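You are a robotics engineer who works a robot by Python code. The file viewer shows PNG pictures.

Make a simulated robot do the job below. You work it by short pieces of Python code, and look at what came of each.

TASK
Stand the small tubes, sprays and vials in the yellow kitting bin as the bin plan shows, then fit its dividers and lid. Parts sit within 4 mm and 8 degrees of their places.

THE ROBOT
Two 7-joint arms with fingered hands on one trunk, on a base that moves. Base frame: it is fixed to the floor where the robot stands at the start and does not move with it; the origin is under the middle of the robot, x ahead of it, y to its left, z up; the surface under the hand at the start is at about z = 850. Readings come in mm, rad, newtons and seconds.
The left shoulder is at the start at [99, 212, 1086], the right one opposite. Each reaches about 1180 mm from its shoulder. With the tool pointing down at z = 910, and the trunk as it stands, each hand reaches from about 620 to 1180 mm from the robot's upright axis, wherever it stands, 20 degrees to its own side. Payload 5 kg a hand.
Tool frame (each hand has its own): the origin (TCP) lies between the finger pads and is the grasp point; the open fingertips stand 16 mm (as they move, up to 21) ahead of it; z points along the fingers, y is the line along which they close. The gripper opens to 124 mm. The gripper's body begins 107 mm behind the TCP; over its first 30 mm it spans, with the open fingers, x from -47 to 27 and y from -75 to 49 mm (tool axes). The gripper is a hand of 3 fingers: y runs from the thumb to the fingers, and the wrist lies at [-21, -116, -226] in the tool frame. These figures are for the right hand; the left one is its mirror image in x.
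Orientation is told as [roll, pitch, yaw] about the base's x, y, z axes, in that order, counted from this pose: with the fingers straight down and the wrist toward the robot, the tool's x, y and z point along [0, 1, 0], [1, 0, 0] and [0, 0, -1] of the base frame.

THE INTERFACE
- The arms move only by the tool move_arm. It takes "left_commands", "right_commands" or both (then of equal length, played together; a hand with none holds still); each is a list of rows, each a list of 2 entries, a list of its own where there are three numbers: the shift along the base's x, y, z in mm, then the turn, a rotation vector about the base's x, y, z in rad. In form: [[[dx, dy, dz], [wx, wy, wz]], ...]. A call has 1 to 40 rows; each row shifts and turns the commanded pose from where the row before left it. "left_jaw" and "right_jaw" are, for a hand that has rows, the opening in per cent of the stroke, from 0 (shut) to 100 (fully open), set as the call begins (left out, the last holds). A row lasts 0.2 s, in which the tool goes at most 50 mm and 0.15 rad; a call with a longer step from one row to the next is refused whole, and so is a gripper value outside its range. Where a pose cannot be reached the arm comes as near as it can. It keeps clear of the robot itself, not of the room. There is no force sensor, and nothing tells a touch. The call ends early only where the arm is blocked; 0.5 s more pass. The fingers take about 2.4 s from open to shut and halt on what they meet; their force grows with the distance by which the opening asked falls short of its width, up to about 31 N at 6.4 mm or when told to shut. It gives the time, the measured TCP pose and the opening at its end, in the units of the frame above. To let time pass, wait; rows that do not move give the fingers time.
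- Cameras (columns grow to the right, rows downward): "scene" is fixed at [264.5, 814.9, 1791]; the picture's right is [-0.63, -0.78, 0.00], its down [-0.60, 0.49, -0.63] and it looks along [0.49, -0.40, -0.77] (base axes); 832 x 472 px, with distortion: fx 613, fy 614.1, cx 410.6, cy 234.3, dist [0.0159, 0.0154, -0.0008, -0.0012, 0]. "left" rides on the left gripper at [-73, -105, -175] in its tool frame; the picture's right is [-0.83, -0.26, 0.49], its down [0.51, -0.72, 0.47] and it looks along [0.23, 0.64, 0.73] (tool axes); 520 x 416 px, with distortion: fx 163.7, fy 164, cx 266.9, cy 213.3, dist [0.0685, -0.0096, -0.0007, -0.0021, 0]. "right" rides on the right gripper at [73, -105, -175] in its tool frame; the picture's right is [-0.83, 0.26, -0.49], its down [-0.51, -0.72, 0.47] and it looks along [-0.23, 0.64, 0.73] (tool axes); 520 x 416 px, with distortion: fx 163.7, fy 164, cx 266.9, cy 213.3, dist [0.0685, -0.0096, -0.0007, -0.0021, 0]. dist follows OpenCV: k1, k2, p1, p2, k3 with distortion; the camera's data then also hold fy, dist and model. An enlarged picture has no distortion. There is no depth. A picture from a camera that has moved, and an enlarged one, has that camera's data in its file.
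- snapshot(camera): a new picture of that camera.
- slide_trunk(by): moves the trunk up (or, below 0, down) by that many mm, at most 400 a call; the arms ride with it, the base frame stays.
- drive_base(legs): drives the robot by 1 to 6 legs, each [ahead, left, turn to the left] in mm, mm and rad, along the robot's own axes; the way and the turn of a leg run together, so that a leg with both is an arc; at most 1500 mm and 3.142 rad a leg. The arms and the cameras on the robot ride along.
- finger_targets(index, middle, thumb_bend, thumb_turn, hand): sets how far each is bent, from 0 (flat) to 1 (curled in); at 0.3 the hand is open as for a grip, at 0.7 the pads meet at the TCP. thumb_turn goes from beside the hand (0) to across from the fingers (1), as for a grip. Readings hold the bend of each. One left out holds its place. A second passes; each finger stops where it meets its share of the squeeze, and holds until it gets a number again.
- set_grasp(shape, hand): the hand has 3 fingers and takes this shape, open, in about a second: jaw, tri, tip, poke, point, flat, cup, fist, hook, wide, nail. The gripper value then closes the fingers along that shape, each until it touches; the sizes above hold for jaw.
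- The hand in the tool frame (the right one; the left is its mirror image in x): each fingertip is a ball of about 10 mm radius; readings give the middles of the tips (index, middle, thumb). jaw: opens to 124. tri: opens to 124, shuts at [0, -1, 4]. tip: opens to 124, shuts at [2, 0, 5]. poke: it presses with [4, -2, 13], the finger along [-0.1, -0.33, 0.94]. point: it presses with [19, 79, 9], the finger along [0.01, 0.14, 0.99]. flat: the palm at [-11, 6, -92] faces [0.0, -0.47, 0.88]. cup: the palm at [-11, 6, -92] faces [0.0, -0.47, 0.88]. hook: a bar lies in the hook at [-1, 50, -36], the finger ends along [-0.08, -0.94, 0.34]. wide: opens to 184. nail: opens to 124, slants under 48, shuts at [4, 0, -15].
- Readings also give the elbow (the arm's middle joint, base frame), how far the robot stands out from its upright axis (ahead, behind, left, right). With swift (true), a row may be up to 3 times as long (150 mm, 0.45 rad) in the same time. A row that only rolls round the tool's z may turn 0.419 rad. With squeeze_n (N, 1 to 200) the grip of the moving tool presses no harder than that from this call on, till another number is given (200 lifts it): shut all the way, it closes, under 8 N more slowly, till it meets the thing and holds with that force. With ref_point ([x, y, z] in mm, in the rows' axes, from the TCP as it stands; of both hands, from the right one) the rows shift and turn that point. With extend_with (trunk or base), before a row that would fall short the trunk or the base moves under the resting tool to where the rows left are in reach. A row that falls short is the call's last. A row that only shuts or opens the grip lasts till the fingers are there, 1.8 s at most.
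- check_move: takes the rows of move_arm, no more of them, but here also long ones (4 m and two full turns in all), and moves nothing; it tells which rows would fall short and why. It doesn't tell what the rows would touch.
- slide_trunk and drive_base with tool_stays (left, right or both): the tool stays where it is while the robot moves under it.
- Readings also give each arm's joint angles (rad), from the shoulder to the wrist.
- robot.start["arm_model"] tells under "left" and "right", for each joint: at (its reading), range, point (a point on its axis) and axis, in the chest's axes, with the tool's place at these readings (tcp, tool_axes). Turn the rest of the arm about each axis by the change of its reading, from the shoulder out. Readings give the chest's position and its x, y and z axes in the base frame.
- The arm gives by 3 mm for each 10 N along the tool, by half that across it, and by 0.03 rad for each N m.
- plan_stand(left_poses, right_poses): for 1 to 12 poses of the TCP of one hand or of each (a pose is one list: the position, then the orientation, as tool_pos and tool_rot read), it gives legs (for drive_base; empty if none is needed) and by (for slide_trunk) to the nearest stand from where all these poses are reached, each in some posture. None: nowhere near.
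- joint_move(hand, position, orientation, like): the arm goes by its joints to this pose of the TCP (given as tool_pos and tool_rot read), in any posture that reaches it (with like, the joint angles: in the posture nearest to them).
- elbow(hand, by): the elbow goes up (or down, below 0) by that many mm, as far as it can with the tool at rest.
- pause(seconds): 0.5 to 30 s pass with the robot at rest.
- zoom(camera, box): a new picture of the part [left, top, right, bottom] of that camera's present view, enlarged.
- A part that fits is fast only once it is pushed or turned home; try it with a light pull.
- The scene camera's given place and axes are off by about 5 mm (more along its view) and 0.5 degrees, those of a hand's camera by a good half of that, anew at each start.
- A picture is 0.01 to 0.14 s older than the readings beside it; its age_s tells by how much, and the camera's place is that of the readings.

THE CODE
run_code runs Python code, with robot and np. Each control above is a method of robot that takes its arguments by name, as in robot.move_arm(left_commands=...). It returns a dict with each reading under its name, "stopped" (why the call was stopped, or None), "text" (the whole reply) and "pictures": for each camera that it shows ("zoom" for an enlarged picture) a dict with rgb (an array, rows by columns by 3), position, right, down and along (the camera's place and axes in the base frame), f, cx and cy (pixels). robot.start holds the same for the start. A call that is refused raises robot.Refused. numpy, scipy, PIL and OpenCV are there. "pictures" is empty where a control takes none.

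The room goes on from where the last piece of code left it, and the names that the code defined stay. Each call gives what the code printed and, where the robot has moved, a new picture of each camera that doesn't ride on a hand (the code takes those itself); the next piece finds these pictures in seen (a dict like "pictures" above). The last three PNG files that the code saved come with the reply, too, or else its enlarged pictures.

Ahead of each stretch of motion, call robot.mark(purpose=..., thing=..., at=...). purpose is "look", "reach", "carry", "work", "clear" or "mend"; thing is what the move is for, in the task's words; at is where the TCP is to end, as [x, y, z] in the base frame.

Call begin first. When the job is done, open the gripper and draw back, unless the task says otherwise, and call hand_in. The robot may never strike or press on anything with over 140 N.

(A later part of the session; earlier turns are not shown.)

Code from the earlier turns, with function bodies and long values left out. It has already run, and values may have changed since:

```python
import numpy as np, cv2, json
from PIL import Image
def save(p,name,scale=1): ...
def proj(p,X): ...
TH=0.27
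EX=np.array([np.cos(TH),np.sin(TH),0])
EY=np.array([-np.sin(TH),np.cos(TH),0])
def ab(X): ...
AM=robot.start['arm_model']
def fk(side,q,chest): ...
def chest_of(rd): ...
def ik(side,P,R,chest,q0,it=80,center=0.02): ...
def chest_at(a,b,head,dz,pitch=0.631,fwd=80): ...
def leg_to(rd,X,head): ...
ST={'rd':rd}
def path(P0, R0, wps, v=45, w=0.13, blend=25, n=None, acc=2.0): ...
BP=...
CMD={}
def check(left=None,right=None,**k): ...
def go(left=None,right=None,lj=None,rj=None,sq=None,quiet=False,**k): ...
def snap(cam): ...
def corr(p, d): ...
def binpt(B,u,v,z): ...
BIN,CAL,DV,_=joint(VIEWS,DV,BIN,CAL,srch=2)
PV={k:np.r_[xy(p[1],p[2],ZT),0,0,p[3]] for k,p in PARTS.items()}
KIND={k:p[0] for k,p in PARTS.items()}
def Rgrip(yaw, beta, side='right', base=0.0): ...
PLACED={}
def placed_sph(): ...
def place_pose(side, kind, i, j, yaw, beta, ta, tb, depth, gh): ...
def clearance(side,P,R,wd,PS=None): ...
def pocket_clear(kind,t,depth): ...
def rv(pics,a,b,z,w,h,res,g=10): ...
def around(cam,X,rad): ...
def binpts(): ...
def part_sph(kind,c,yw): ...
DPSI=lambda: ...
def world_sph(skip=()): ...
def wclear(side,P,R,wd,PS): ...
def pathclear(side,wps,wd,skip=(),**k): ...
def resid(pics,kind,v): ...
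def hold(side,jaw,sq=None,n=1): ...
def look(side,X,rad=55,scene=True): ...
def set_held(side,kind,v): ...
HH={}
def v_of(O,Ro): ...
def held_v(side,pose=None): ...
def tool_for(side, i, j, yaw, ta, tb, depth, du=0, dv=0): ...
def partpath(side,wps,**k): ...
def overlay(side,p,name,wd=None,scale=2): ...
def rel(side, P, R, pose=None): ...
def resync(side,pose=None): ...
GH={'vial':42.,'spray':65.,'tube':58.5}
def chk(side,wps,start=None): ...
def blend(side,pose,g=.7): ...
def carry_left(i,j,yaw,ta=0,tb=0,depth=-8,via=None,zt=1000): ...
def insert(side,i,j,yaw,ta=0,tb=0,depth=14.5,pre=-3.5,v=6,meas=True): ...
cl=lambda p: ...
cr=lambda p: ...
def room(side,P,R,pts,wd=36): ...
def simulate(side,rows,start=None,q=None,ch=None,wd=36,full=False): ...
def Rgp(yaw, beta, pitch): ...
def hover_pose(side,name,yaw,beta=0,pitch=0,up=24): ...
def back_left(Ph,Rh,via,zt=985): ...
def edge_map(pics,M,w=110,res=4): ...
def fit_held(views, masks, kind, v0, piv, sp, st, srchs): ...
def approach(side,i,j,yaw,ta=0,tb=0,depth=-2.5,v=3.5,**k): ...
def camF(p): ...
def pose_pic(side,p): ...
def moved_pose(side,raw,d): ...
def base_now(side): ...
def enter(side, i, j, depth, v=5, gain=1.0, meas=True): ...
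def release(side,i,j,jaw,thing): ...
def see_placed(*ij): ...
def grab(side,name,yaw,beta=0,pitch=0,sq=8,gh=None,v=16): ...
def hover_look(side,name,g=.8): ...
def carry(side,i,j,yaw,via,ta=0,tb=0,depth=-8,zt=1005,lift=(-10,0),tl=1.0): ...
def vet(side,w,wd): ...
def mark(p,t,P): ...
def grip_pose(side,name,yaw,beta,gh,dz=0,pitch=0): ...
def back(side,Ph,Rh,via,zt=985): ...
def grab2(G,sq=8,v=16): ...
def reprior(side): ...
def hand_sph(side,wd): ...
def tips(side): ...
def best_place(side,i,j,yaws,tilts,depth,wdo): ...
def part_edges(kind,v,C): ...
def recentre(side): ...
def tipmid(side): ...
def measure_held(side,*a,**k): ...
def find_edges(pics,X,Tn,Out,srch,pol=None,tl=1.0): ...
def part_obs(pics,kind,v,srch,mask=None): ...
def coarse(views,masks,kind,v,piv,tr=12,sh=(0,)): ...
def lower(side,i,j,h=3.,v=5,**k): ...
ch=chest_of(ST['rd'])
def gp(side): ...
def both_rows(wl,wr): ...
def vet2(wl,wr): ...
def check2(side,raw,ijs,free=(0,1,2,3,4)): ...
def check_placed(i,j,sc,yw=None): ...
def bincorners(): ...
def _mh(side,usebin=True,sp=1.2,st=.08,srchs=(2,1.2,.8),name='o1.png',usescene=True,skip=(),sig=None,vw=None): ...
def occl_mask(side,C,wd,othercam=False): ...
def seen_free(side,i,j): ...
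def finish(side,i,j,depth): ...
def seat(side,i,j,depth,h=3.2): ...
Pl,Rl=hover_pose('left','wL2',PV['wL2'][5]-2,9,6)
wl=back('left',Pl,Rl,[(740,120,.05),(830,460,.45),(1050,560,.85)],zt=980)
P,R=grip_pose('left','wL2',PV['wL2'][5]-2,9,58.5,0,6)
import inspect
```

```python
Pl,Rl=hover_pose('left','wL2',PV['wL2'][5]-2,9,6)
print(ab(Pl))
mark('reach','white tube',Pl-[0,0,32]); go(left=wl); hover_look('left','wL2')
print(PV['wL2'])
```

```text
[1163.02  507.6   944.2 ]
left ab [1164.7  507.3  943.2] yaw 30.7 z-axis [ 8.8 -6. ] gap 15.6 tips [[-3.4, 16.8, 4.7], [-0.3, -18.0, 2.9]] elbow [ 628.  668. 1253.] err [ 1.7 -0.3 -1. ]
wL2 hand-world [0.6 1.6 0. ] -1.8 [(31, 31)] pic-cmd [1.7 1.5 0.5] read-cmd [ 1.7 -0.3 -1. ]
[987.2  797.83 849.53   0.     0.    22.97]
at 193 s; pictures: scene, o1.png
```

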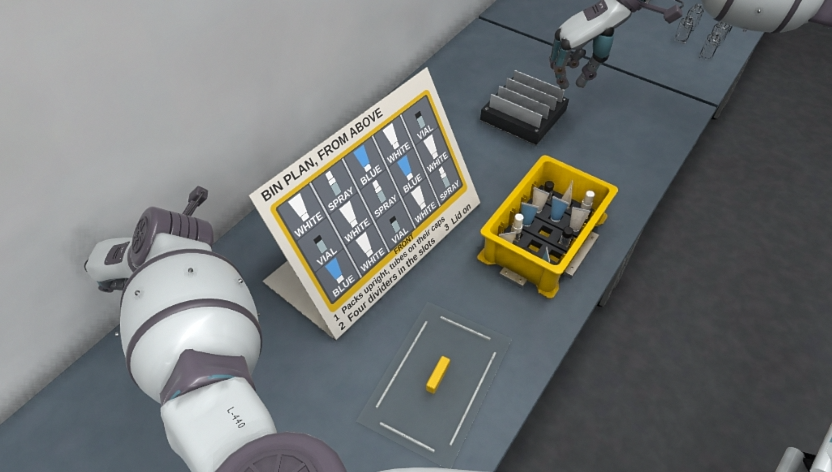

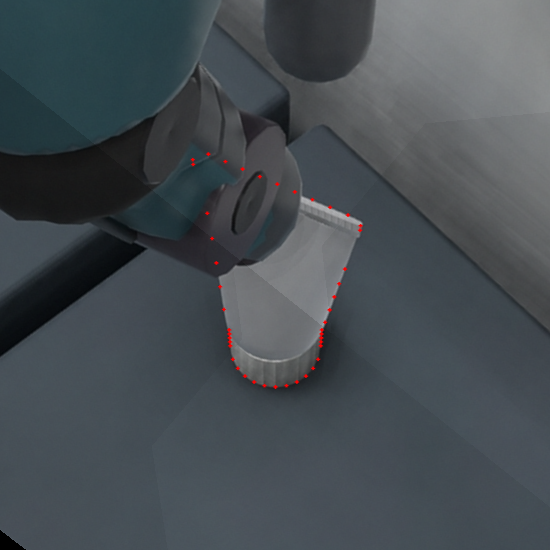

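```python
grab2({'left':('wL2',PV['wL2'][5]-2,9,6)})
print(best_place('left',-1,1,np.arange(-100,-55,2.),[(0,0),(0,2),(0,-2),(2,0),(-2,0)],11,15))
print(best_place('left',0,1,np.arange(-110,110,4.),[(0,0)],11,15))
```

```text
left ab [1162.8  508.   911.9] yaw 30.1 z-axis [ 8.7 -6.1] gap 15.6 tips [[-3.4, 16.8, 4.7], [-0.3, -18.0, 2.9]] elbow [ 629.  668. 1234.] err [-0.2  0.4 -0.3]
left ab [1163.8  508.5  911.3] yaw 30.1 z-axis [ 8.7 -6.1] gap 6.0 tips [[-3.3, 10.0, 5.1], [-0.7, -12.1, 2.9]] elbow [ 629.  668. 1234.] err [ 0.8  0.9 -0.9]
moved [ 1.3  0.6 -0.3] [ 1.3 -1.5] -2.2 [(37, 37), (0, 0)] sd [0.24 0.48 1.1 ] | base [469.7 556.8 849.5] tilt [-0.7 -0.3]
in hand: base [ 8.2 -3.6 62.4] grip [-1.5  0.4  4.9]
[(3.9, np.float64(-70.0), 0, 0), (3.2, np.float64(-68.0), 0, 2), (4.6, np.float64(-70.0), 0, -2), (4.4, np.float64(-64.0), 2, 0), (3.8, np.float64(-74.0), -2, 0)]
[(16.3, np.float64(70.0), 0, 0)]
at 195 s; pictures: scene, o1.png
```

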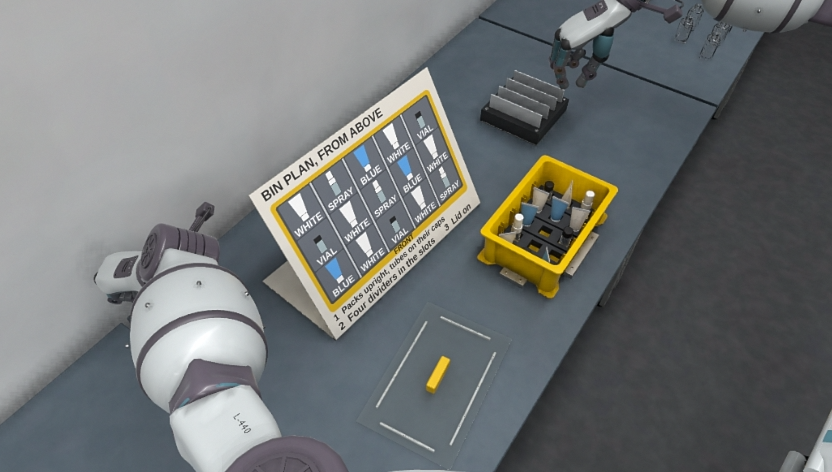

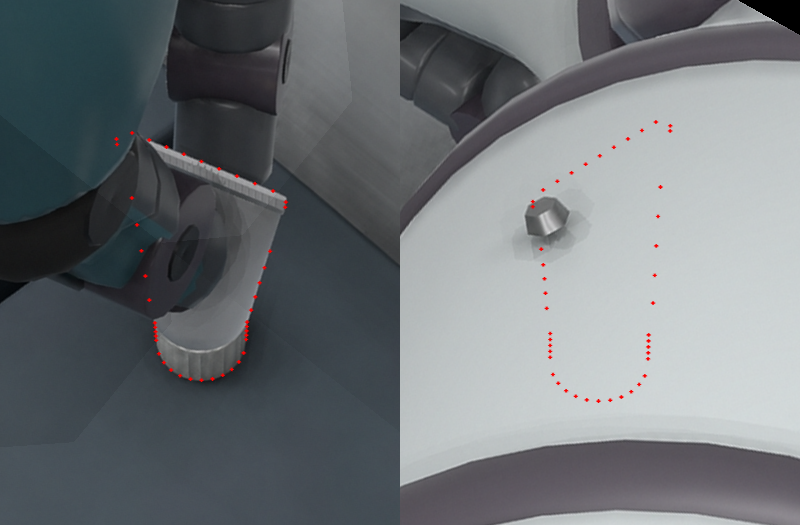

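```python
PS=world_sph()
for y in range(-130,131,10):
    print(y,[round(float(wclear('left',*tool_for('left',-1,1,y,0,0,d),w_,PS)),1) for d in (11,13) for w_ in (tips('left'),15)])
w=carry('left',-1,1,-72,[(1050,560,.15),(830,460,.55)],depth=-14,zt=1008)
print(vet('left',w,6))
print(PLACED)
```

```text
-130 [2.3, -1.1, 1.9, -2.0]
-120 [5.2, 1.2, 4.9, 0.6]
-110 [3.6, -1.7, 2.6, -2.5]
-100 [2.7, -3.0, 1.2, -3.9]
-90 [2.8, -2.2, 1.3, -3.0]
-80 [4.0, 0.4, 2.8, -0.2]
-70 [6.1, 3.9, 5.5, 3.4]
-60 [4.2, 1.5, 3.7, 0.7]
-50 [0.2, -2.6, -0.6, -4.1]
-40 [-2.4, -4.6, -4.0, -5.8]
-30 [-3.8, -7.0, -5.0, -8.4]
-20 [-5.5, -9.8, -7.2, -9.8]
-10 [-6.0, -11.8, -8.0, -11.8]
0 [-7.1, -13.0, -8.0, -13.0]
10 [-7.5, -13.3, -8.0, -13.3]
20 [-7.1, -12.7, -8.0, -12.7]
30 [-6.1, -11.2, -8.0, -11.2]
40 [-5.7, -8.9, -7.5, -8.9]
50 [-4.7, -6.3, -6.7, -8.2]
60 [-4.3, -5.1, -5.1, -7.1]
70 [-0.6, -2.6, -0.9, -2.8]
80 [4.1, 2.3, 4.0, 1.6]
90 [8.0, 3.9, 7.3, 3.3]
100 [9.1, 6.5, 9.1, 6.0]
110 [5.3, 3.2, 5.3, 3.2]
120 [2.0, -1.0, 1.9, -1.1]
130 [-0.8, -4.4, -0.8, -4.8]
hand 14.7 [26.1, 16.8, 14.7] part 14.4
left 27 board 40 wall 18 elbowz 1133 marg 0.33 err 0 elbow [ 646.  575. 1133.] q [ 1.59  0.5  -1.46  2.02  1.12 -0.93  0.43] | ['every row is in reach']
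None
{(0, -1): ('tube', np.float64(-87.40191364725361)), (1, 1): ('spray', np.float64(-71.01169060203338)), (1, -2): ('vial', 0), (-1, 0): ('vial', 0), (1, 2): ('tube', np.float64(-43.05919988433396)), (0, 2): ('vial', np.float64(67.95599195057194)), (-1, 2): ('tube', np.float64(36.16909540950295)), (1, -1): ('tube', np.float64(92.4480651205337)), (0, -2): ('tube', np.float64(20.598560209749714)), (-1, -2): ('spray', np.float64(51.86266898650433)), (-1, -1): ('tube', np.float64(109.34816525259562)), (1, 0): ('tube', np.float64(-73.53974905569086))}
at 195 s; pictures: scene
```

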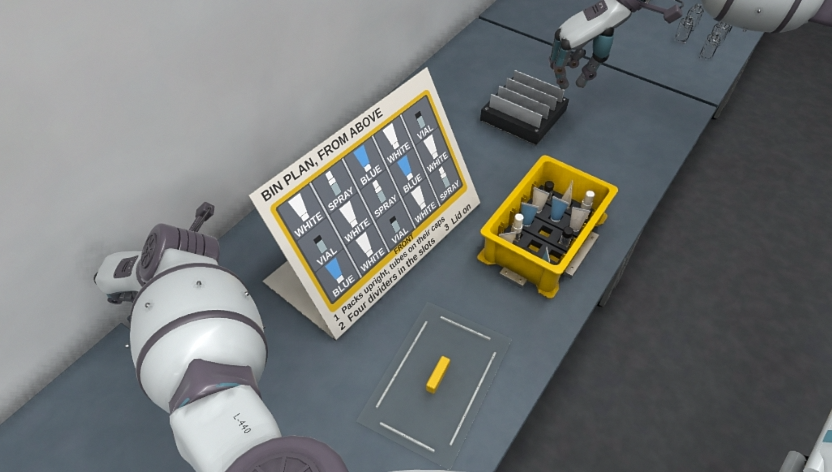

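```python
w=carry('left',-1,1,-70,[(1050,560,.15),(830,460,.55)],depth=-14,zt=1008)
vet('left',w,6)
mark('carry','white tube',tool_for('left',-1,1,-70,0,0,12)[0]); go(left=w); measure_held('left')
```

```text
hand 14.2 [25.7, 16.4, 14.2] part 14.4
left 27 board 40 wall 18 elbowz 1133 marg 0.32 err 0 elbow [ 646.  576. 1133.] q [ 1.58  0.5  -1.46  2.03  1.08 -0.93  0.49] | ['every row is in reach']
left ab [657.8  -9.6 944.7] yaw -69.4 z-axis [-8.1 -7.1] gap 3.8 tips [[-3.3, 10.0, 5.1], [0.2, -11.2, 3.8]] elbow [ 672.  567. 1241.] err [-1.5 -0.3 -1. ]
reg 55 0.02 shift [ 0.3 -0.4  0.4] true-cmd [-1.2  0.9  1. ]
other reg 68 0.02
moved [ 0.7 -1.1 -0.6] [-0.3 -0.3] 0.2 [(32, 32), (24, 24), (34, 34)] sd [0.07 0.08 0.09] | base [-43.   43.6 883.1] tilt [0.2 0.5]
in hand: base [ 8.6 -2.4 63.1] grip [-1.2  1.2  5.5]
at 201 s; pictures: scene, o1.png
```

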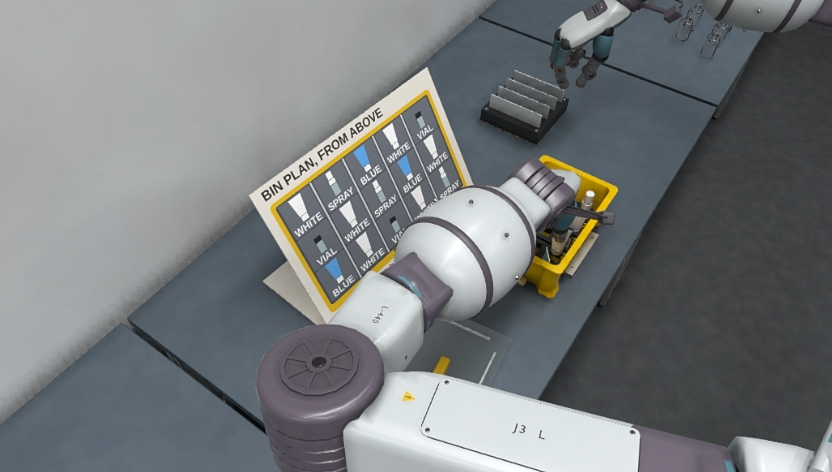

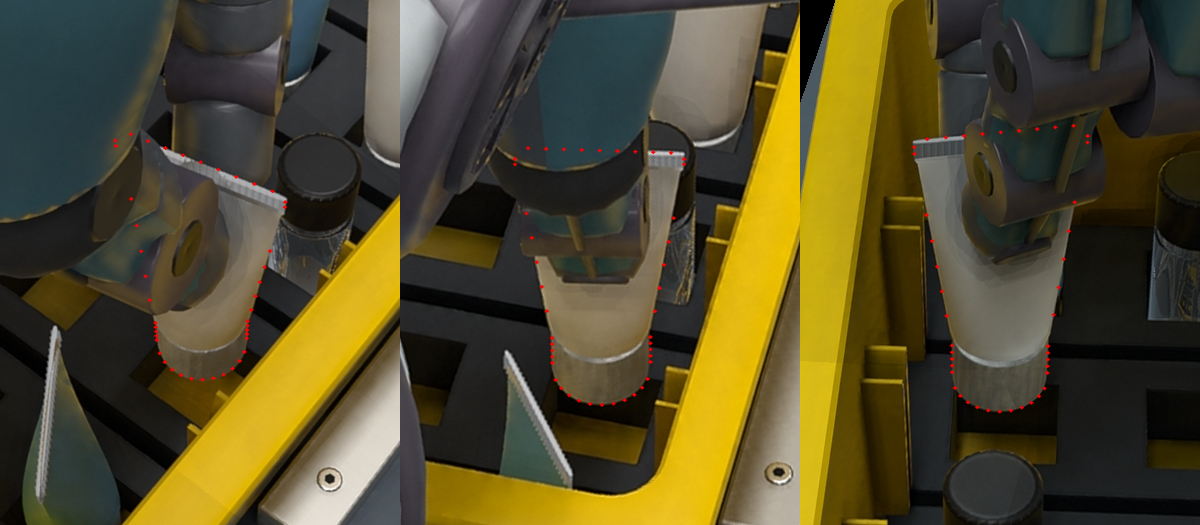

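```python
ok=seat('left',-1,1,12)
```

```text
left ab [660.2  -9.9 933.6] yaw -69.4 z-axis [-8.1 -7.1] gap 3.8 tips [[-3.3, 10.0, 5.1], [0.2, -11.2, 3.8]] elbow [ 670.  566. 1234.] err [ 1.1 -1.9 -1.9]
reg 50 0.02 shift [0.7 1.  0.1] true-cmd [ 0.3 -0.8  0.1]
other reg 64 0.02
moved [-0.1  0.  -0. ] [-0.   0.1] 0.3 [(33, 33), (12, 24), (32, 34)] sd [0.06 0.08 0.09] | base [-41.8  43.3 872. ] tilt [0.4 0.5]
in hand: base [ 8.5 -2.5 63.1] grip [-1.1  1.2  5.5]
left ab [660.8  -8.4 919.2] yaw -69.4 z-axis [-8.1 -7.1] gap 3.8 tips [[-3.3, 10.0, 5.1], [0.2, -11.2, 3.8]] elbow [ 672.  567. 1226.] err [ 1.7 -0.  -1.1]
reg 47 0.03 shift [1.2 1.3 0.8] true-cmd [0.6 0.9 0.4]
other reg 63 0.02
moved [-0.  -0.2  0.1] [-0.  -0.1] -0.4 [(18, 18), (14, 14), (23, 23)] sd [0.12 0.24 0.14] | base [-41.4  44.6 857.2] tilt [0.3 0.5]
in hand: base [ 8.5 -2.3 63.1] grip [-1.3  1.2  5.5]
seated True
at 203 s; pictures: scene, o1.png
```

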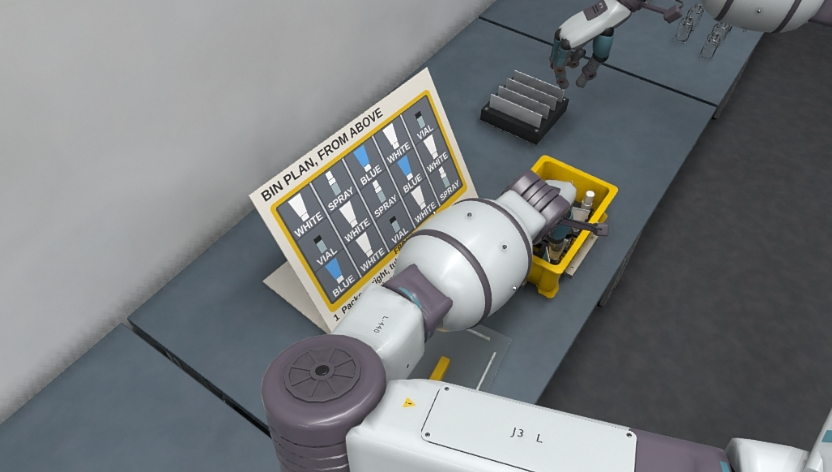

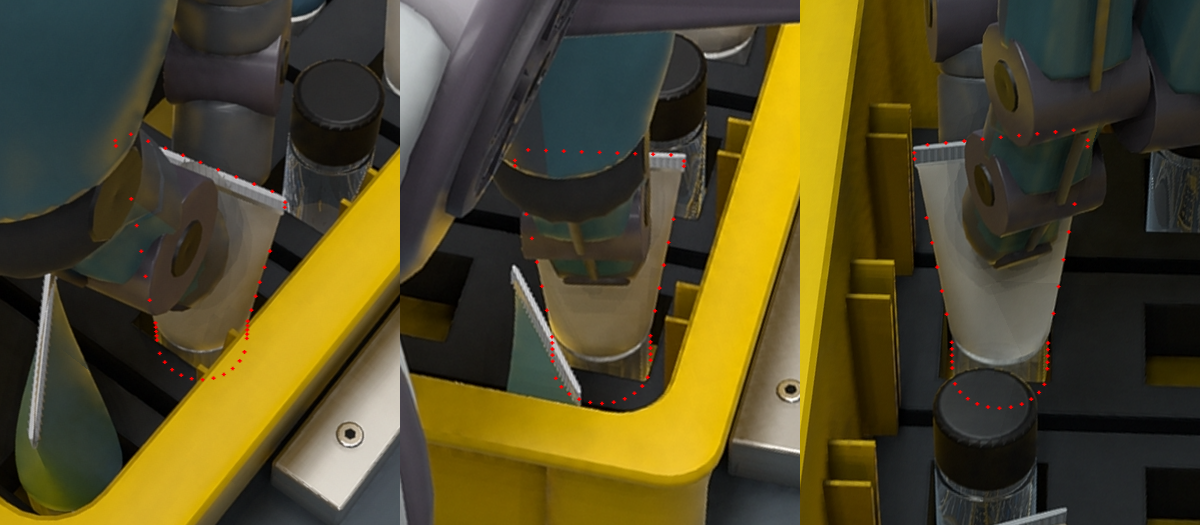

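```python
release('left',-1,1,12,'white tube')
raw=snap('left')
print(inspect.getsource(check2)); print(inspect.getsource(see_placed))
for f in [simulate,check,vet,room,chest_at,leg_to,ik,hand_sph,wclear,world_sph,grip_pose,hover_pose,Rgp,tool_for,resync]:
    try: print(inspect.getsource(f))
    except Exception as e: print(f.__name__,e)
check2('left',raw,[(-1,1),(1,0)])
```

```text
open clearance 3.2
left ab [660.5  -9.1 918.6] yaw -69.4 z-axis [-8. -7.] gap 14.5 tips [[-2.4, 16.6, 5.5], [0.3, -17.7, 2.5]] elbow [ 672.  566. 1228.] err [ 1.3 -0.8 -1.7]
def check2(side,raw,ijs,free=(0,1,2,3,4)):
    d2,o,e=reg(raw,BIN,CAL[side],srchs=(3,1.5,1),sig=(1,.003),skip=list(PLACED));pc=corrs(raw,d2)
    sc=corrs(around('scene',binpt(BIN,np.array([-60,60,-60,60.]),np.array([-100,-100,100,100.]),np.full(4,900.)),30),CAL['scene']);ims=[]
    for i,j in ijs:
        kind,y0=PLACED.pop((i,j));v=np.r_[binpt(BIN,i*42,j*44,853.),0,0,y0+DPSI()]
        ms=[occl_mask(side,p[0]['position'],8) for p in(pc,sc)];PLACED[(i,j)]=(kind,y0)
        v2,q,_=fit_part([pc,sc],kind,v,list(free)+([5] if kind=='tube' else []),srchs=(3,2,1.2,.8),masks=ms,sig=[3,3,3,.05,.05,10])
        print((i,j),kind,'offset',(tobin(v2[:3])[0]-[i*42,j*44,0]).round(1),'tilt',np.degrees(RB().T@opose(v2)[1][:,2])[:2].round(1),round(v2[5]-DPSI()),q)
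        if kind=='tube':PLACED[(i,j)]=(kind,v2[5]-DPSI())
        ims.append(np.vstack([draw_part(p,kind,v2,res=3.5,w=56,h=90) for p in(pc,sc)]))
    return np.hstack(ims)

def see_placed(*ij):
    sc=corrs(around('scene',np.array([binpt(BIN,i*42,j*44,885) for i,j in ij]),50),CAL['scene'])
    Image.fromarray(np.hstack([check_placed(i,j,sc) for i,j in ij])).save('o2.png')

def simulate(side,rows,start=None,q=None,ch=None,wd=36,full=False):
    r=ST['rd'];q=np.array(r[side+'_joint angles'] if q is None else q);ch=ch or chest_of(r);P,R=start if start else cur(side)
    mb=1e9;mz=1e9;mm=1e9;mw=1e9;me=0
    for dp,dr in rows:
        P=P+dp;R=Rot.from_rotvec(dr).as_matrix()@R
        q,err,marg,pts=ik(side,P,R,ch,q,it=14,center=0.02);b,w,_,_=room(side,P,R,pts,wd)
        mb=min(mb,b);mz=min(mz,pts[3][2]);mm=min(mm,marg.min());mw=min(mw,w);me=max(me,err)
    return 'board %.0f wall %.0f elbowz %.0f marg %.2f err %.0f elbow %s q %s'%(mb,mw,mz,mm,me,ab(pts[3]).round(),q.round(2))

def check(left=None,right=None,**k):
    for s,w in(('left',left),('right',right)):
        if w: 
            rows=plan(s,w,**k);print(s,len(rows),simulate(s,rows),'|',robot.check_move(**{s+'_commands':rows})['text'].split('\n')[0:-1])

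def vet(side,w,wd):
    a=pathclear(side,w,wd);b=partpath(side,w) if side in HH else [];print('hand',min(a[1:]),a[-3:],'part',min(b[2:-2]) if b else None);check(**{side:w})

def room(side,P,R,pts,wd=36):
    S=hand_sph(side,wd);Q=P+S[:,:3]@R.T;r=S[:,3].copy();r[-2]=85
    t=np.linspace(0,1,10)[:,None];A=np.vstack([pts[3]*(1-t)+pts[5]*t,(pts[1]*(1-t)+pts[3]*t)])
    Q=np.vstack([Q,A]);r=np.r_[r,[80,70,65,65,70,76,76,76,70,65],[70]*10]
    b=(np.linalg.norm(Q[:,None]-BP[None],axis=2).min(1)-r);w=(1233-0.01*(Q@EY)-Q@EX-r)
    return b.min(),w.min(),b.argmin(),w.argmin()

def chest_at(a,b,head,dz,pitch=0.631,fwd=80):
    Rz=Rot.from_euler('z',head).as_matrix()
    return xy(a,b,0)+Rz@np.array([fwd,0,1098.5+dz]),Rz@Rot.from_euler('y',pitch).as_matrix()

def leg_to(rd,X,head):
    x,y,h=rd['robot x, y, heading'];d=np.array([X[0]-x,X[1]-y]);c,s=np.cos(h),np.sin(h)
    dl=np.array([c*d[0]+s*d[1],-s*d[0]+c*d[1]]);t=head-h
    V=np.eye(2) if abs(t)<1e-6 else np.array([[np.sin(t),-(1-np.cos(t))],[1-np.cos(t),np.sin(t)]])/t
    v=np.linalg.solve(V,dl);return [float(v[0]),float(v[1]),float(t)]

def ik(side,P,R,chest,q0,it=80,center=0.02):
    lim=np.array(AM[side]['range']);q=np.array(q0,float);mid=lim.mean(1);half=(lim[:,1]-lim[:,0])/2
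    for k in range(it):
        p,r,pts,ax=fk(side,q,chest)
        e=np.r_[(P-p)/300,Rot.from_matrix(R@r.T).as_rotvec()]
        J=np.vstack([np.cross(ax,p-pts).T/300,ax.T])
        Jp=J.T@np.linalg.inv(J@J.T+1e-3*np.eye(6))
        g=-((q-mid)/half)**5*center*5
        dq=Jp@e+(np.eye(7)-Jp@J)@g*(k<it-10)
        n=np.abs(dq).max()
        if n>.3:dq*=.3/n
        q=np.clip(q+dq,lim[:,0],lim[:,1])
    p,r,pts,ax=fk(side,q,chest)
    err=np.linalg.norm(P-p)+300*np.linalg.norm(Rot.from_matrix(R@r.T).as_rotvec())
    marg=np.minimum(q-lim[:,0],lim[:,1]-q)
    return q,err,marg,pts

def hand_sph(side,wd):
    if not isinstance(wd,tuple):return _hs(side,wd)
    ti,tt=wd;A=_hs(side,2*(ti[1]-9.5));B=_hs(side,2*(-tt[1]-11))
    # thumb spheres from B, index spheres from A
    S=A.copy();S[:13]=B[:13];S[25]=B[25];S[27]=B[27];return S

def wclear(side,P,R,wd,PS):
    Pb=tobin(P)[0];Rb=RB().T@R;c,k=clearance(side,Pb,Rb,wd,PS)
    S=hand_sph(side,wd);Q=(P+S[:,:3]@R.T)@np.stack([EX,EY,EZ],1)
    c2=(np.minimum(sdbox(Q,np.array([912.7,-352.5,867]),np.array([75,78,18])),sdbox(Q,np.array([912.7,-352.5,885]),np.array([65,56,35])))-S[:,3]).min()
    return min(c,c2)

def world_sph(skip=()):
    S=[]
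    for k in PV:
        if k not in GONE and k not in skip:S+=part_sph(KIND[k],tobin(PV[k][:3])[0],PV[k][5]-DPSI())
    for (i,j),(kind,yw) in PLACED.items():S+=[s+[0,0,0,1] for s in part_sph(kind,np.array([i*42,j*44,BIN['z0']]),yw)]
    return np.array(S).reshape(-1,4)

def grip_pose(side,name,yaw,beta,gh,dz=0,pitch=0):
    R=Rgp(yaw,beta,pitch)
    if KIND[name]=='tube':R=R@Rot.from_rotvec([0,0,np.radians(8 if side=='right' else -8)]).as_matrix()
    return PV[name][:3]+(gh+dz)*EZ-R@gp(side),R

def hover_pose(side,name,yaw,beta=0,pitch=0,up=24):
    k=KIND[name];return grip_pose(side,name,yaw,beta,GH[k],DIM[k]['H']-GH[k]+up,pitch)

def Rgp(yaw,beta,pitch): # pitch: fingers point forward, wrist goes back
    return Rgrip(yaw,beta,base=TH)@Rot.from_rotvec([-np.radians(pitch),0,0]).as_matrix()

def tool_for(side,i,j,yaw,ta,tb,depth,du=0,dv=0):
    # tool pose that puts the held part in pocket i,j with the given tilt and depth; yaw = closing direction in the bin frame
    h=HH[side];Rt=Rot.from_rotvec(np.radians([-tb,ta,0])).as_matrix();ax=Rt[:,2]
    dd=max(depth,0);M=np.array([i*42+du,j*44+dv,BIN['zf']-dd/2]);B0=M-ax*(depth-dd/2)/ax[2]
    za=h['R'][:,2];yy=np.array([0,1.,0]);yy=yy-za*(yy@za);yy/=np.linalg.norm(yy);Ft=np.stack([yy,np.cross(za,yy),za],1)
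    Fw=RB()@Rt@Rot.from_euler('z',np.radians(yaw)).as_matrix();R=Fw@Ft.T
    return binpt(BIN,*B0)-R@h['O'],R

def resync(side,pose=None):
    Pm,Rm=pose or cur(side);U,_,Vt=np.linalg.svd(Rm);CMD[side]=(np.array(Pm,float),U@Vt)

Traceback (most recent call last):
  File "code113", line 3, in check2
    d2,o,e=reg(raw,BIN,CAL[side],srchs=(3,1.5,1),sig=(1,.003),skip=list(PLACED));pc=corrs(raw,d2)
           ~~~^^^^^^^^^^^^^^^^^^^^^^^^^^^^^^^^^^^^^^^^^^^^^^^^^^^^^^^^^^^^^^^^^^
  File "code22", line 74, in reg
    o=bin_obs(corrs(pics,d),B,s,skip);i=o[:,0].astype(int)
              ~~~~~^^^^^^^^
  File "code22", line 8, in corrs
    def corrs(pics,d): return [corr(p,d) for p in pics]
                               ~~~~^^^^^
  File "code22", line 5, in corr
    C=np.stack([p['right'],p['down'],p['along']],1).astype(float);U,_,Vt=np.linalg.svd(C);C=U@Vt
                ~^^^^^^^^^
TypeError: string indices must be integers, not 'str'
at 204 s; pictures: scene
```

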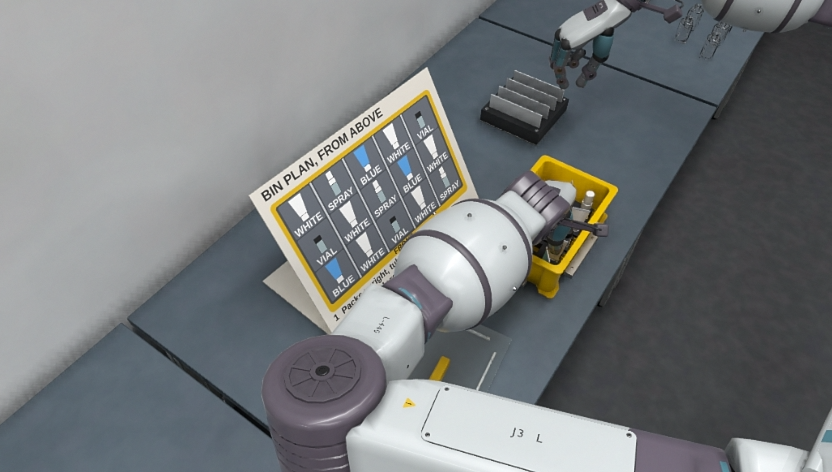

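```python
raw=around('left',binpt(BIN,np.array([-60,60,-60,60.]),np.array([-100,-100,100,100.]),np.full(4,900.)),30)
Image.fromarray(check2('left',raw,[(-1,1),(1,0)])).save('o1.png')
print(ST['rd']['text'])
```

```text
(-1, 1) tube offset [  0.8   0.8 854.4] tilt [-0.4  0.4] -79 [(15, 15), (13, 13)]
(1, 0) tube offset [ -0.   0. 853.] tilt [0. 0.] -74 [(0, 0), (0, 0)]
time_s: 204.3
left_tool_pos: [639.0, 167.4, 918.6]
left_tool_rot: [-0.175, -0.067, -0.941]
left_finger_gap: 14.5
left_shape: tip
left_bend: [0.64, 0.95, 0.65, 1.0]
left_fingertips: [[-2.4, 16.6, 5.5], [11.6, -3.8, -60.3], [0.3, -17.7, 2.5]]
left_joint angles: [1.829, 0.489, -1.787, 2.009, 1.093, -0.667, 0.634]
left_elbow: [496.2, 725.0, 1227.5]
right_tool_pos: [850.9, -75.9, 1030.7]
right_tool_rot: [0.002, 0.004, 0.968]
right_finger_gap: 15.5
right_shape: tip
right_bend: [0.64, 0.93, 0.66, 1.0]
right_fingertips: [[1.9, 17.1, 5.5], [-13.4, -3.5, -57.0], [0.0, -16.9, 2.3]]
right_joint angles: [1.541, 1.297, -1.127, 1.679, 1.763, -1.044, -0.511]
right_elbow: [405.3, -374.1, 1240.8]
left joints allow a turn about the tool's z of: [0.175, -2.443]
trunk travel left (down, up): [-480.0, 83.0]
robot x, y, heading: [79.6, 242.2, 0.176]
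stands out: [760.0, 260.0, 484.0, 743.0]
chest position: [119.6, 248.6, 1297.0]
chest axes: [[0.9106, 0.1603, -0.3809], [-0.1734, 0.9849, 0.0], [0.3751, 0.066, 0.9246]]
at 204 s; pictures: o1.png
```

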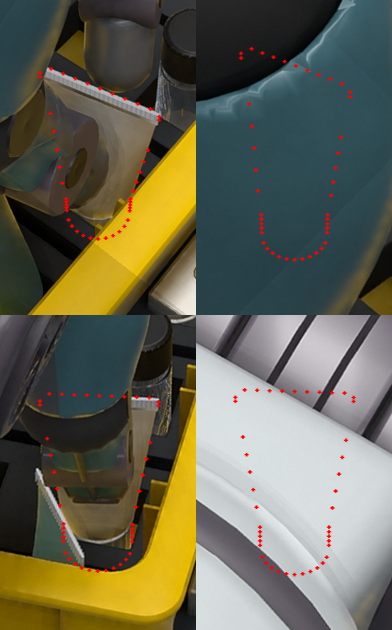

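```python
print(AM['right']['range']); print(robot.start.get('stands out'), robot.start.get('chest position'), robot.start.get('robot x, y, heading'))
print(np.round(AM['right']['point'],1),np.round(AM['right']['axis'],2),np.round(AM['right']['at'],2))
rd=ST['rd'];ch=chest_of(rd);print(ab(ch[0]),ch[1]); print(chest_at(*ab(np.r_[rd['robot x, y, heading'][:2],0])[:2],0.176,198,.39,40))
def sweep(side,P,R,ch,q0,n=14,step=.13):
    q,err,marg,pts=ik(side,P,R,ch,q0,it=60)
    if err>2: return []
    out=[(q,marg.min(),pts)];lim=np.array(AM[side]['range'])
    for sg in(1,-1):
        qq=q.copy();prev=None
        for k in range(n):
            p,r,pt,ax=fk(side,qq,ch);J=np.vstack([np.cross(ax,p-pt).T/300,ax.T]);nv=np.linalg.svd(J)[2][-1]
            if prev is None: nv*=sg*np.sign(nv[2])
            elif nv@prev<0:nv=-nv
            prev=nv;qq,e,m,pt=ik(side,P,R,ch,qq+step*nv,it=4,center=0)
            if e>2 or m.min()<.02:break
            out.append((qq.copy(),m.min(),pt))
    return out
qR=np.array(rd['right_joint angles'])
import time as _t;t0=_t.time()
res=[]
for (sa,sb,hd) in [(240,-15,TH),(240,-100,TH),(200,-100,TH+.2)]:
    ch=chest_at(sa,sb,hd,198,.39,40)
    for yaw in (30,45,60,75,90):
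        for beta in (0,-15,-25,-35):
            for pitch in (0,15):
                P,R=grip_pose('right','sB',yaw,beta,GH['spray'],0,pitch)
                sw=sweep('right',P,R,ch,qR,n=5,step=.2)
                if not sw: continue
                sc=[(min(room('right',P,R,pts)[:2]),m,ab(pts[3]).round(),q) for q,m,pts in sw]
                b=max(sc,key=lambda x:min(x[0],x[1]*200))
                res.append((round(b[0]),round(b[1],2),(sa,sb,round(hd,2)),yaw,beta,pitch,b[2],round(sc[0][0]),sc[0][2]))
res.sort(key=lambda x:-min(x[0],x[1]*200))
for r in res[:25]:print(r)
print(_t.time()-t0)
```

```text
[[-1.15192, 2.96706], [-0.40143, 2.56563], [-2.56563, 2.56563], [0.03491, 2.51327], [-2.86234, 2.86234], [-2.00713, 2.00713], [-3.00197, 3.00197]]
[785.0, 297.0, 786.0, 409.0] [81.7, 0.6, 1098.5] [3.0, -3.4, -0.004]
[[  20.  -128.     0. ]
 [  20.  -211.7    0. ]
 [ 128.8 -254.7   83.2]
 [ 378.7 -325.5  297.5]
 [ 356.  -203.6  374.3]
 [ 255.2   57.9  482. ]
 [ 307.8   57.9  466. ]] [[ 0.   -1.    0.  ]
 [ 0.61  0.   -0.79]
 [ 0.76 -0.3   0.58]
 [-0.64 -0.49  0.59]
 [-0.34  0.87  0.36]
 [ 0.28 -0.27  0.92]
 [ 0.96  0.   -0.29]] [ 2.22  0.3  -1.03  1.88  1.05 -2.01  1.3 ]
[ 181.58  207.69 1297.  ] [[ 0.91 -0.17  0.38]
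 [ 0.16  0.98  0.07]
 [-0.38  0.    0.92]]
(array([ 118.98,  249.2 , 1296.5 ]), array([[ 0.91, -0.18,  0.37],
       [ 0.16,  0.98,  0.07],
       [-0.38,  0.  ,  0.92]]))
(11, np.float64(0.53), (240, -100, 0.27), 45, -35, 15, array([ 751., -339., 1131.]), 9, array([ 730., -318., 1080.]))
(11, np.float64(0.75), (200, -100, 0.47), 45, -35, 15, array([ 750., -338., 1131.]), 9, array([ 730., -318., 1079.]))
(8, np.float64(0.68), (240, -15, 0.27), 45, -35, 15, array([ 739., -323., 1126.]), 5, array([ 718., -298., 1068.]))
(1, np.float64(0.61), (200, -100, 0.47), 60, -25, 15, array([ 762., -290., 1162.]), -4, array([ 743., -270., 1109.]))
(0, np.float64(0.43), (240, -100, 0.27), 60, -25, 15, array([ 761., -287., 1165.]), -4, array([ 743., -269., 1115.]))
(-2, np.float64(0.59), (240, -15, 0.27), 60, -25, 15, array([ 757., -282., 1160.]), -7, array([ 737., -258., 1096.]))
(-10, np.float64(0.55), (240, -100, 0.27), 45, -25, 15, array([ 751., -349., 1135.]), -12, array([ 735., -334., 1092.]))
(-11, np.float64(0.77), (200, -100, 0.47), 45, -25, 15, array([ 751., -348., 1136.]), -12, array([ 736., -335., 1093.]))
(-12, np.float64(0.45), (240, -15, 0.27), 60, -35, 15, array([ 743., -221., 1108.]), -12, array([ 743., -221., 1108.]))
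(-12, np.float64(0.5), (240, -100, 0.27), 30, -35, 0, array([ 762., -322., 1167.]), -13, array([ 744., -308., 1111.]))
(-12, np.float64(0.62), (240, -100, 0.27), 30, -35, 15, array([ 747., -381., 1133.]), -12, array([ 726., -368., 1078.]))
(-12, np.float64(0.23), (240, -100, 0.27), 60, -35, 15, array([ 747., -210., 1152.]), -12, array([ 747., -210., 1152.]))
(-12, np.float64(0.72), (200, -100, 0.47), 30, -35, 0, array([ 757., -320., 1148.]), -13, array([ 745., -309., 1111.]))
(-12, np.float64(0.83), (200, -100, 0.47), 30, -35, 15, array([ 738., -377., 1113.]), -12, array([ 728., -370., 1087.]))
(-12, np.float64(0.35), (200, -100, 0.47), 60, -35, 15, array([ 747., -223., 1133.]), -12, array([ 747., -223., 1133.]))
(-14, np.float64(0.75), (240, -15, 0.27), 30, -35, 15, array([ 720., -359., 1101.]), -14, array([ 709., -349., 1073.]))
(-14, np.float64(0.71), (240, -15, 0.27), 45, -25, 15, array([ 745., -337., 1151.]), -17, array([ 722., -316., 1082.]))
(-14, np.float64(0.4), (240, -15, 0.27), 90, 0, 0, array([ 773., -189., 1232.]), -39, array([ 761., -183., 1170.]))
(-15, np.float64(0.65), (240, -15, 0.27), 30, -35, 0, array([ 748., -308., 1142.]), -16, array([ 734., -293., 1100.]))
(-15, np.float64(0.47), (240, -15, 0.27), 45, -35, 0, array([ 768., -239., 1190.]), -20, array([ 750., -224., 1127.]))
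(-16, np.float64(0.49), (240, -100, 0.27), 60, -15, 15, array([ 765., -318., 1179.]), -18, array([ 743., -300., 1109.]))
(-16, np.float64(0.6), (200, -100, 0.47), 60, -15, 15, array([ 769., -318., 1194.]), -17, array([ 743., -300., 1106.]))
(-17, np.float64(0.5), (240, -15, 0.27), 75, 0, 0, array([ 776., -239., 1245.]), -49, array([ 758., -233., 1151.]))
(-18, np.float64(0.55), (240, -15, 0.27), 60, 0, 0, array([ 776., -264., 1262.]), -49, array([ 754., -263., 1144.]))
(-18, np.float64(0.59), (240, -15, 0.27), 60, -15, 15, array([ 762., -308., 1196.]), -20, array([ 733., -286., 1095.]))
5.306753158569336
at 204 s; pictures: none, as the robot has not moved
```

```python
rd=ST['rd'];ch=chest_of(rd)
P,R,pts,ax=fk('left',np.array(rd['left_joint angles']),ch)
print(ab(P),ab(pts[3]),ab(pts[5]),ab(rd['left_elbow']),np.linalg.norm(pts[5]-pts[3]),R.T@(pts[5]-P),R.T@(pts[6]-P))
def drawS(p,Q,r,name,sc=1):
    im=np.array(p['rgb']).astype(np.uint8).copy();u=proj(p,Q);d=np.linalg.norm(Q-p['position'],axis=1)
    for (x,y),rr,dd in zip(u,r,d):
        v=(Q[0]*0+1);cv2.circle(im,(int(x),int(y)),2,(255,0,0),-1)
    for c,rr in zip(Q,r):
        n=c-p['position'];dd=np.linalg.norm(n);n/=dd;e1=np.cross(n,[0,0,1.]);e1/=np.linalg.norm(e1);e2=np.cross(n,e1);t=np.linspace(0,6.3,40)[:,None]
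        k=np.sqrt(1-(rr/dd)**2);C=c-n*rr*rr/dd+rr*k*(np.cos(t)*e1+np.sin(t)*e2);cv2.polylines(im,[proj(p,C).astype(np.int32)],True,(0,255,0),1)
    Image.fromarray(im).save(name)
t=np.linspace(0,1,10)[:,None];A=pts[3]*(1-t)+pts[5]*t;S=hand_sph('left',15)[-6:]
Q=np.vstack([A,P+S[:,:3]@R.T]);r=np.r_[[80,70,65,65,70,76,76,76,70,65],S[:,3]]
z=corr(robot.zoom(camera='scene',box=[240,130,660,472])['pictures']['zoom'],CAL['scene']);drawS(z,Q,r,'o1.png')
s=snap('right');save(s,'o3.png',2)
print(proj(s,Q).round())
```

```text
[660.24  -8.04 918.63] [ 670.69  568.09 1223.81] [ 670.84  135.49 1128.44] [ 671.6   566.38 1227.5 ] 442.98642322974104 [  21.4  -115.88 -225.49] [  21.38  -82.71 -181.56]
[[ 855. 1331.]
 [ 667.  962.]
 [ 505.  654.]
 [ 370.  403.]
 [ 258.  205.]
 [ 170.   57.]
 [ 102.  -47.]
 [  54. -112.]
 [  23. -143.]
 [   7. -147.]
 [  81.   62.]
 [  52.    8.]
 [  26.  -50.]
 [  10.  -99.]
 [   7. -147.]
 [ 420.  353.]]
at 204 s; pictures: o1.png, o3.png
```

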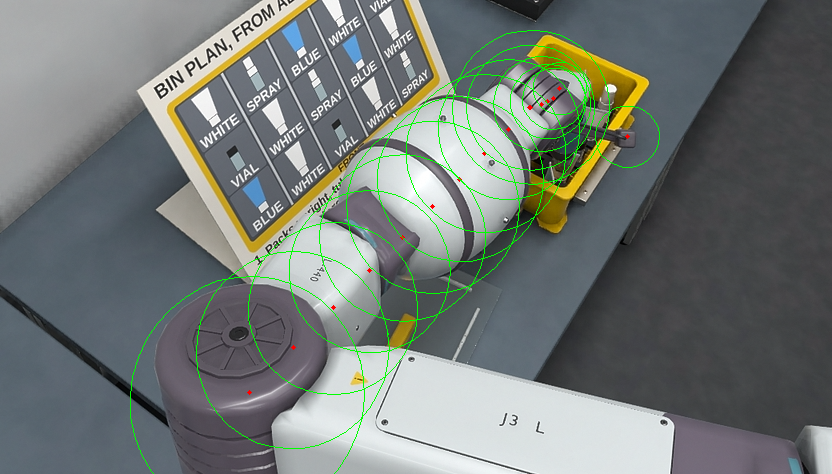

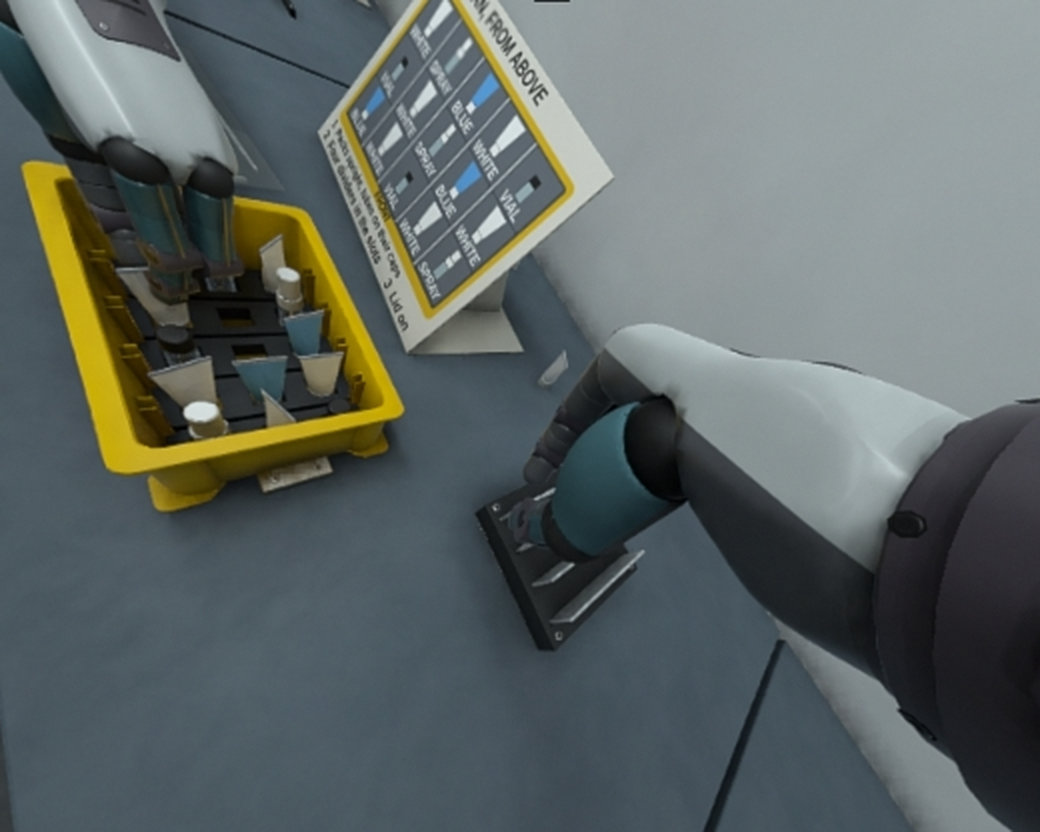

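```python
print(BP.shape, ab(BP.min(0)),np.round(np.c_[BP@EX,BP@EY,BP[:,2]].max(0)))
TT=np.array([0,.11,.22,.33,.44,.55,.61,.67,.72,.78,.89,1]);RRf=np.array([80,64,50,50,55,70,74,76,76,73,56,52.])
def room(side,P,R,pts,wd=36):
    S=hand_sph(side,wd);Q=P+S[:,:3]@R.T;r=S[:,3].copy();r[-2]=54
    t=np.linspace(0,1,10)[:,None];A=np.vstack([pts[3]*(1-TT[:,None])+pts[5]*TT[:,None],(pts[1]*(1-t)+pts[3]*t)])
    Q=np.vstack([Q,A]);r=np.r_[r,RRf,[70]*10]
    b=BT.query(Q)[0]-r;w=(1233-0.01*(Q@EY)-Q@EX-r)
    return b.min(),w.min(),b.argmin(),w.argmin()
from scipy.spatial import cKDTree
BT=cKDTree(BP)
res=[]
for (sa,sb,hd) in [(240,-15,TH),(240,-120,TH),(200,-120,TH+.25),(230,-200,TH+.25),(200,-250,TH+.5)]:
    ch=chest_at(sa,sb,hd,198,.39,40)
    for yaw in (25,35,45,55,65):
        for beta in (-20,-28,-35,-42):
            for pitch in (0,6):
                P,R=grip_pose('right','sB',yaw,beta,GH['spray'],0,pitch)
                sw=sweep('right',P,R,ch,qR,n=4,step=.2)
                if not sw: continue
                sc=[(room('right',P,R,pts,28),m,ab(pts[3]).round(),q) for q,m,pts in sw]
                b=max(sc,key=lambda x:min(*x[0][:2],x[1]*200))
                res.append((round(min(b[0][:2])),np.round(b[0]).tolist(),round(float(b[1]),2),(sa,sb,round(hd,2)),yaw,beta,pitch,b[2],[round(min(s[0][:2])) for s in sorted(sc,key=lambda s:s[2][2])]))
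res.sort(key=lambda x:-min(x[0],x[2]*200))
for r in res[:30]:print(r)
print(len(hand_sph('right',28)))
```

```text
(1376, 3) [776.4  -37.63 850.  ] [1031.  362. 1121.]
(17, [17.0, 20.0, 44.0, 38.0], 0.74, (230, -200, 0.52), 25, -42, 6, array([ 785., -405., 1113.]), [5, 9, 12, 15, 16, 17, 17, 16, 15])
(17, [17.0, 20.0, 44.0, 38.0], 0.94, (200, -250, 0.77), 25, -42, 6, array([ 795., -415., 1104.]), [12, 15, 17, 17, 17, 17, 17, 17, 17])
(15, [15.0, 15.0, 54.0, 38.0], 0.91, (200, -250, 0.77), 35, -35, 6, array([ 805., -392., 1130.]), [6, 9, 12, 13, 14, 15, 14, 14, 13])
(11, [17.0, 11.0, 54.0, 38.0], 0.66, (230, -200, 0.52), 25, -42, 0, array([ 778., -375., 1095.]), [7, 11, 11, 11, 11, 11, 11, 11, 11])
(11, [11.0, 15.0, 54.0, 38.0], 0.69, (230, -200, 0.52), 35, -35, 6, array([ 796., -380., 1142.]), [0, 4, 6, 9, 10, 11, 11, 10, 10])
(11, [22.0, 11.0, 54.0, 38.0], 0.9, (200, -250, 0.77), 25, -42, 0, array([ 796., -392., 1105.]), [11, 11, 11, 11, 11, 11, 11, 11, 11])
(11, [11.0, 12.0, 52.0, 38.0], 0.59, (200, -250, 0.77), 55, -28, 6, array([ 812., -322., 1181.]), [-5, -1, 2, 4, 6, 8, 10, 11, 11])
(10, [10.0, 10.0, 53.0, 38.0], 0.66, (240, -15, 0.27), 35, -42, 6, array([ 743., -315., 1132.]), [-11, -5, -1, 3, 6, 8, 10, 10, 10])
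(10, [11.0, 10.0, 53.0, 38.0], 0.42, (240, -120, 0.27), 35, -42, 6, array([ 736., -311., 1092.]), [-3, 2, 6, 9, 10, 10, 10, 10, 10])
(10, [16.0, 10.0, 53.0, 38.0], 0.72, (200, -120, 0.52), 35, -42, 6, array([ 743., -324., 1085.]), [1, 6, 10, 10, 10, 10, 10, 10, 10])
(10, [28.0, 10.0, 54.0, 38.0], 0.64, (230, -200, 0.52), 35, -42, 6, array([ 773., -365., 1086.]), [10, 10, 10, 10, 10, 10, 10, 10, 10])
(10, [33.0, 10.0, 54.0, 38.0], 0.87, (200, -250, 0.77), 35, -42, 6, array([ 790., -384., 1093.]), [10, 10, 10, 10, 10, 10, 10, 10, 10])
(9, [9.0, 15.0, 53.0, 38.0], 0.81, (200, -250, 0.77), 45, -28, 6, array([ 820., -365., 1191.]), [-5, -1, 2, 4, 6, 7, 8, 9, 9])
(8, [8.0, 11.0, 54.0, 38.0], 0.79, (200, -120, 0.52), 25, -42, 0, array([ 761., -350., 1134.]), [-6, -1, 3, 6, 7, 8, 8, 8, 8])
(8, [8.0, 20.0, 54.0, 38.0], 0.84, (200, -120, 0.52), 25, -42, 6, array([ 758., -375., 1133.]), [-5, -1, 2, 5, 7, 8, 8, 8, 7])
(8, [15.0, 8.0, 53.0, 38.0], 0.57, (230, -200, 0.52), 45, -35, 6, array([ 779., -329., 1109.]), [4, 8, 8, 8, 8, 8, 8, 8, 8])
(8, [21.0, 8.0, 53.0, 38.0], 0.73, (200, -250, 0.77), 45, -35, 6, array([ 793., -347., 1109.]), [8, 8, 8, 8, 8, 8, 8, 8, 8])
(7, [8.0, 7.0, 53.0, 38.0], 0.63, (230, -200, 0.52), 35, -35, 0, array([ 796., -350., 1150.]), [-6, -2, 1, 4, 6, 7, 7, 7, 7])
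(7, [12.0, 7.0, 53.0, 38.0], 0.79, (200, -250, 0.77), 35, -35, 0, array([ 798., -357., 1118.]), [1, 5, 7, 7, 7, 7, 7, 7, 7])
(6, [6.0, 20.0, 54.0, 38.0], 0.55, (240, -120, 0.27), 25, -42, 6, array([ 749., -366., 1127.]), [-9, -5, -1, 2, 4, 5, 6, 6, 5])
(5, [5.0, 11.0, 54.0, 38.0], 0.49, (240, -120, 0.27), 25, -42, 0, array([ 752., -338., 1133.]), [-10, -5, -1, 2, 4, 5, 5, 5, 5])
(5, [5.0, 8.0, 53.0, 38.0], 0.67, (200, -120, 0.52), 45, -35, 6, array([ 769., -304., 1152.]), [-11, -7, -3, 1, 2, 4, 4, 5, 4])
(4, [4.0, 9.0, 53.0, 38.0], 0.66, (200, -250, 0.77), 45, -28, 0, array([ 817., -328., 1195.]), [-14, -11, -7, -4, -2, 0, 2, 3, 4])
(3, [4.0, 3.0, 52.0, 38.0], 0.58, (240, -15, 0.27), 35, -42, 0, array([ 747., -277., 1127.]), [-16, -11, -7, -3, 0, 2, 3, 3, 3])
(3, [4.0, 3.0, 53.0, 38.0], 0.36, (240, -120, 0.27), 35, -42, 0, array([ 748., -278., 1131.]), [-10, -6, -3, 0, 2, 3, 3, 3, 3])
(3, [9.0, 3.0, 53.0, 38.0], 0.65, (200, -120, 0.52), 35, -42, 0, array([ 752., -290., 1105.]), [-5, 0, 3, 3, 3, 3, 3, 3, 3])
(3, [22.0, 3.0, 53.0, 38.0], 0.57, (230, -200, 0.52), 35, -42, 0, array([ 778., -332., 1104.]), [3, 3, 3, 3, 3, 3, 3, 3, 3])
(3, [3.0, 15.0, 53.0, 38.0], 0.64, (230, -200, 0.52), 45, -28, 6, array([ 806., -351., 1187.]), [-12, -8, -4, -1, 0, 2, 3, 3, 3])
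(3, [3.0, 12.0, 52.0, 38.0], 0.53, (230, -200, 0.52), 55, -28, 6, array([ 798., -302., 1180.]), [-12, -9, -6, -4, -2, 0, 2, 3, 3])
(3, [4.0, 3.0, 51.0, 39.0], 0.31, (230, -200, 0.52), 55, -35, 6, array([ 783., -261., 1161.]), [-5, -3, -1, 1, 2, 3, 3, 3, 3])
45
at 204 s; pictures: none, as the robot has not moved
```

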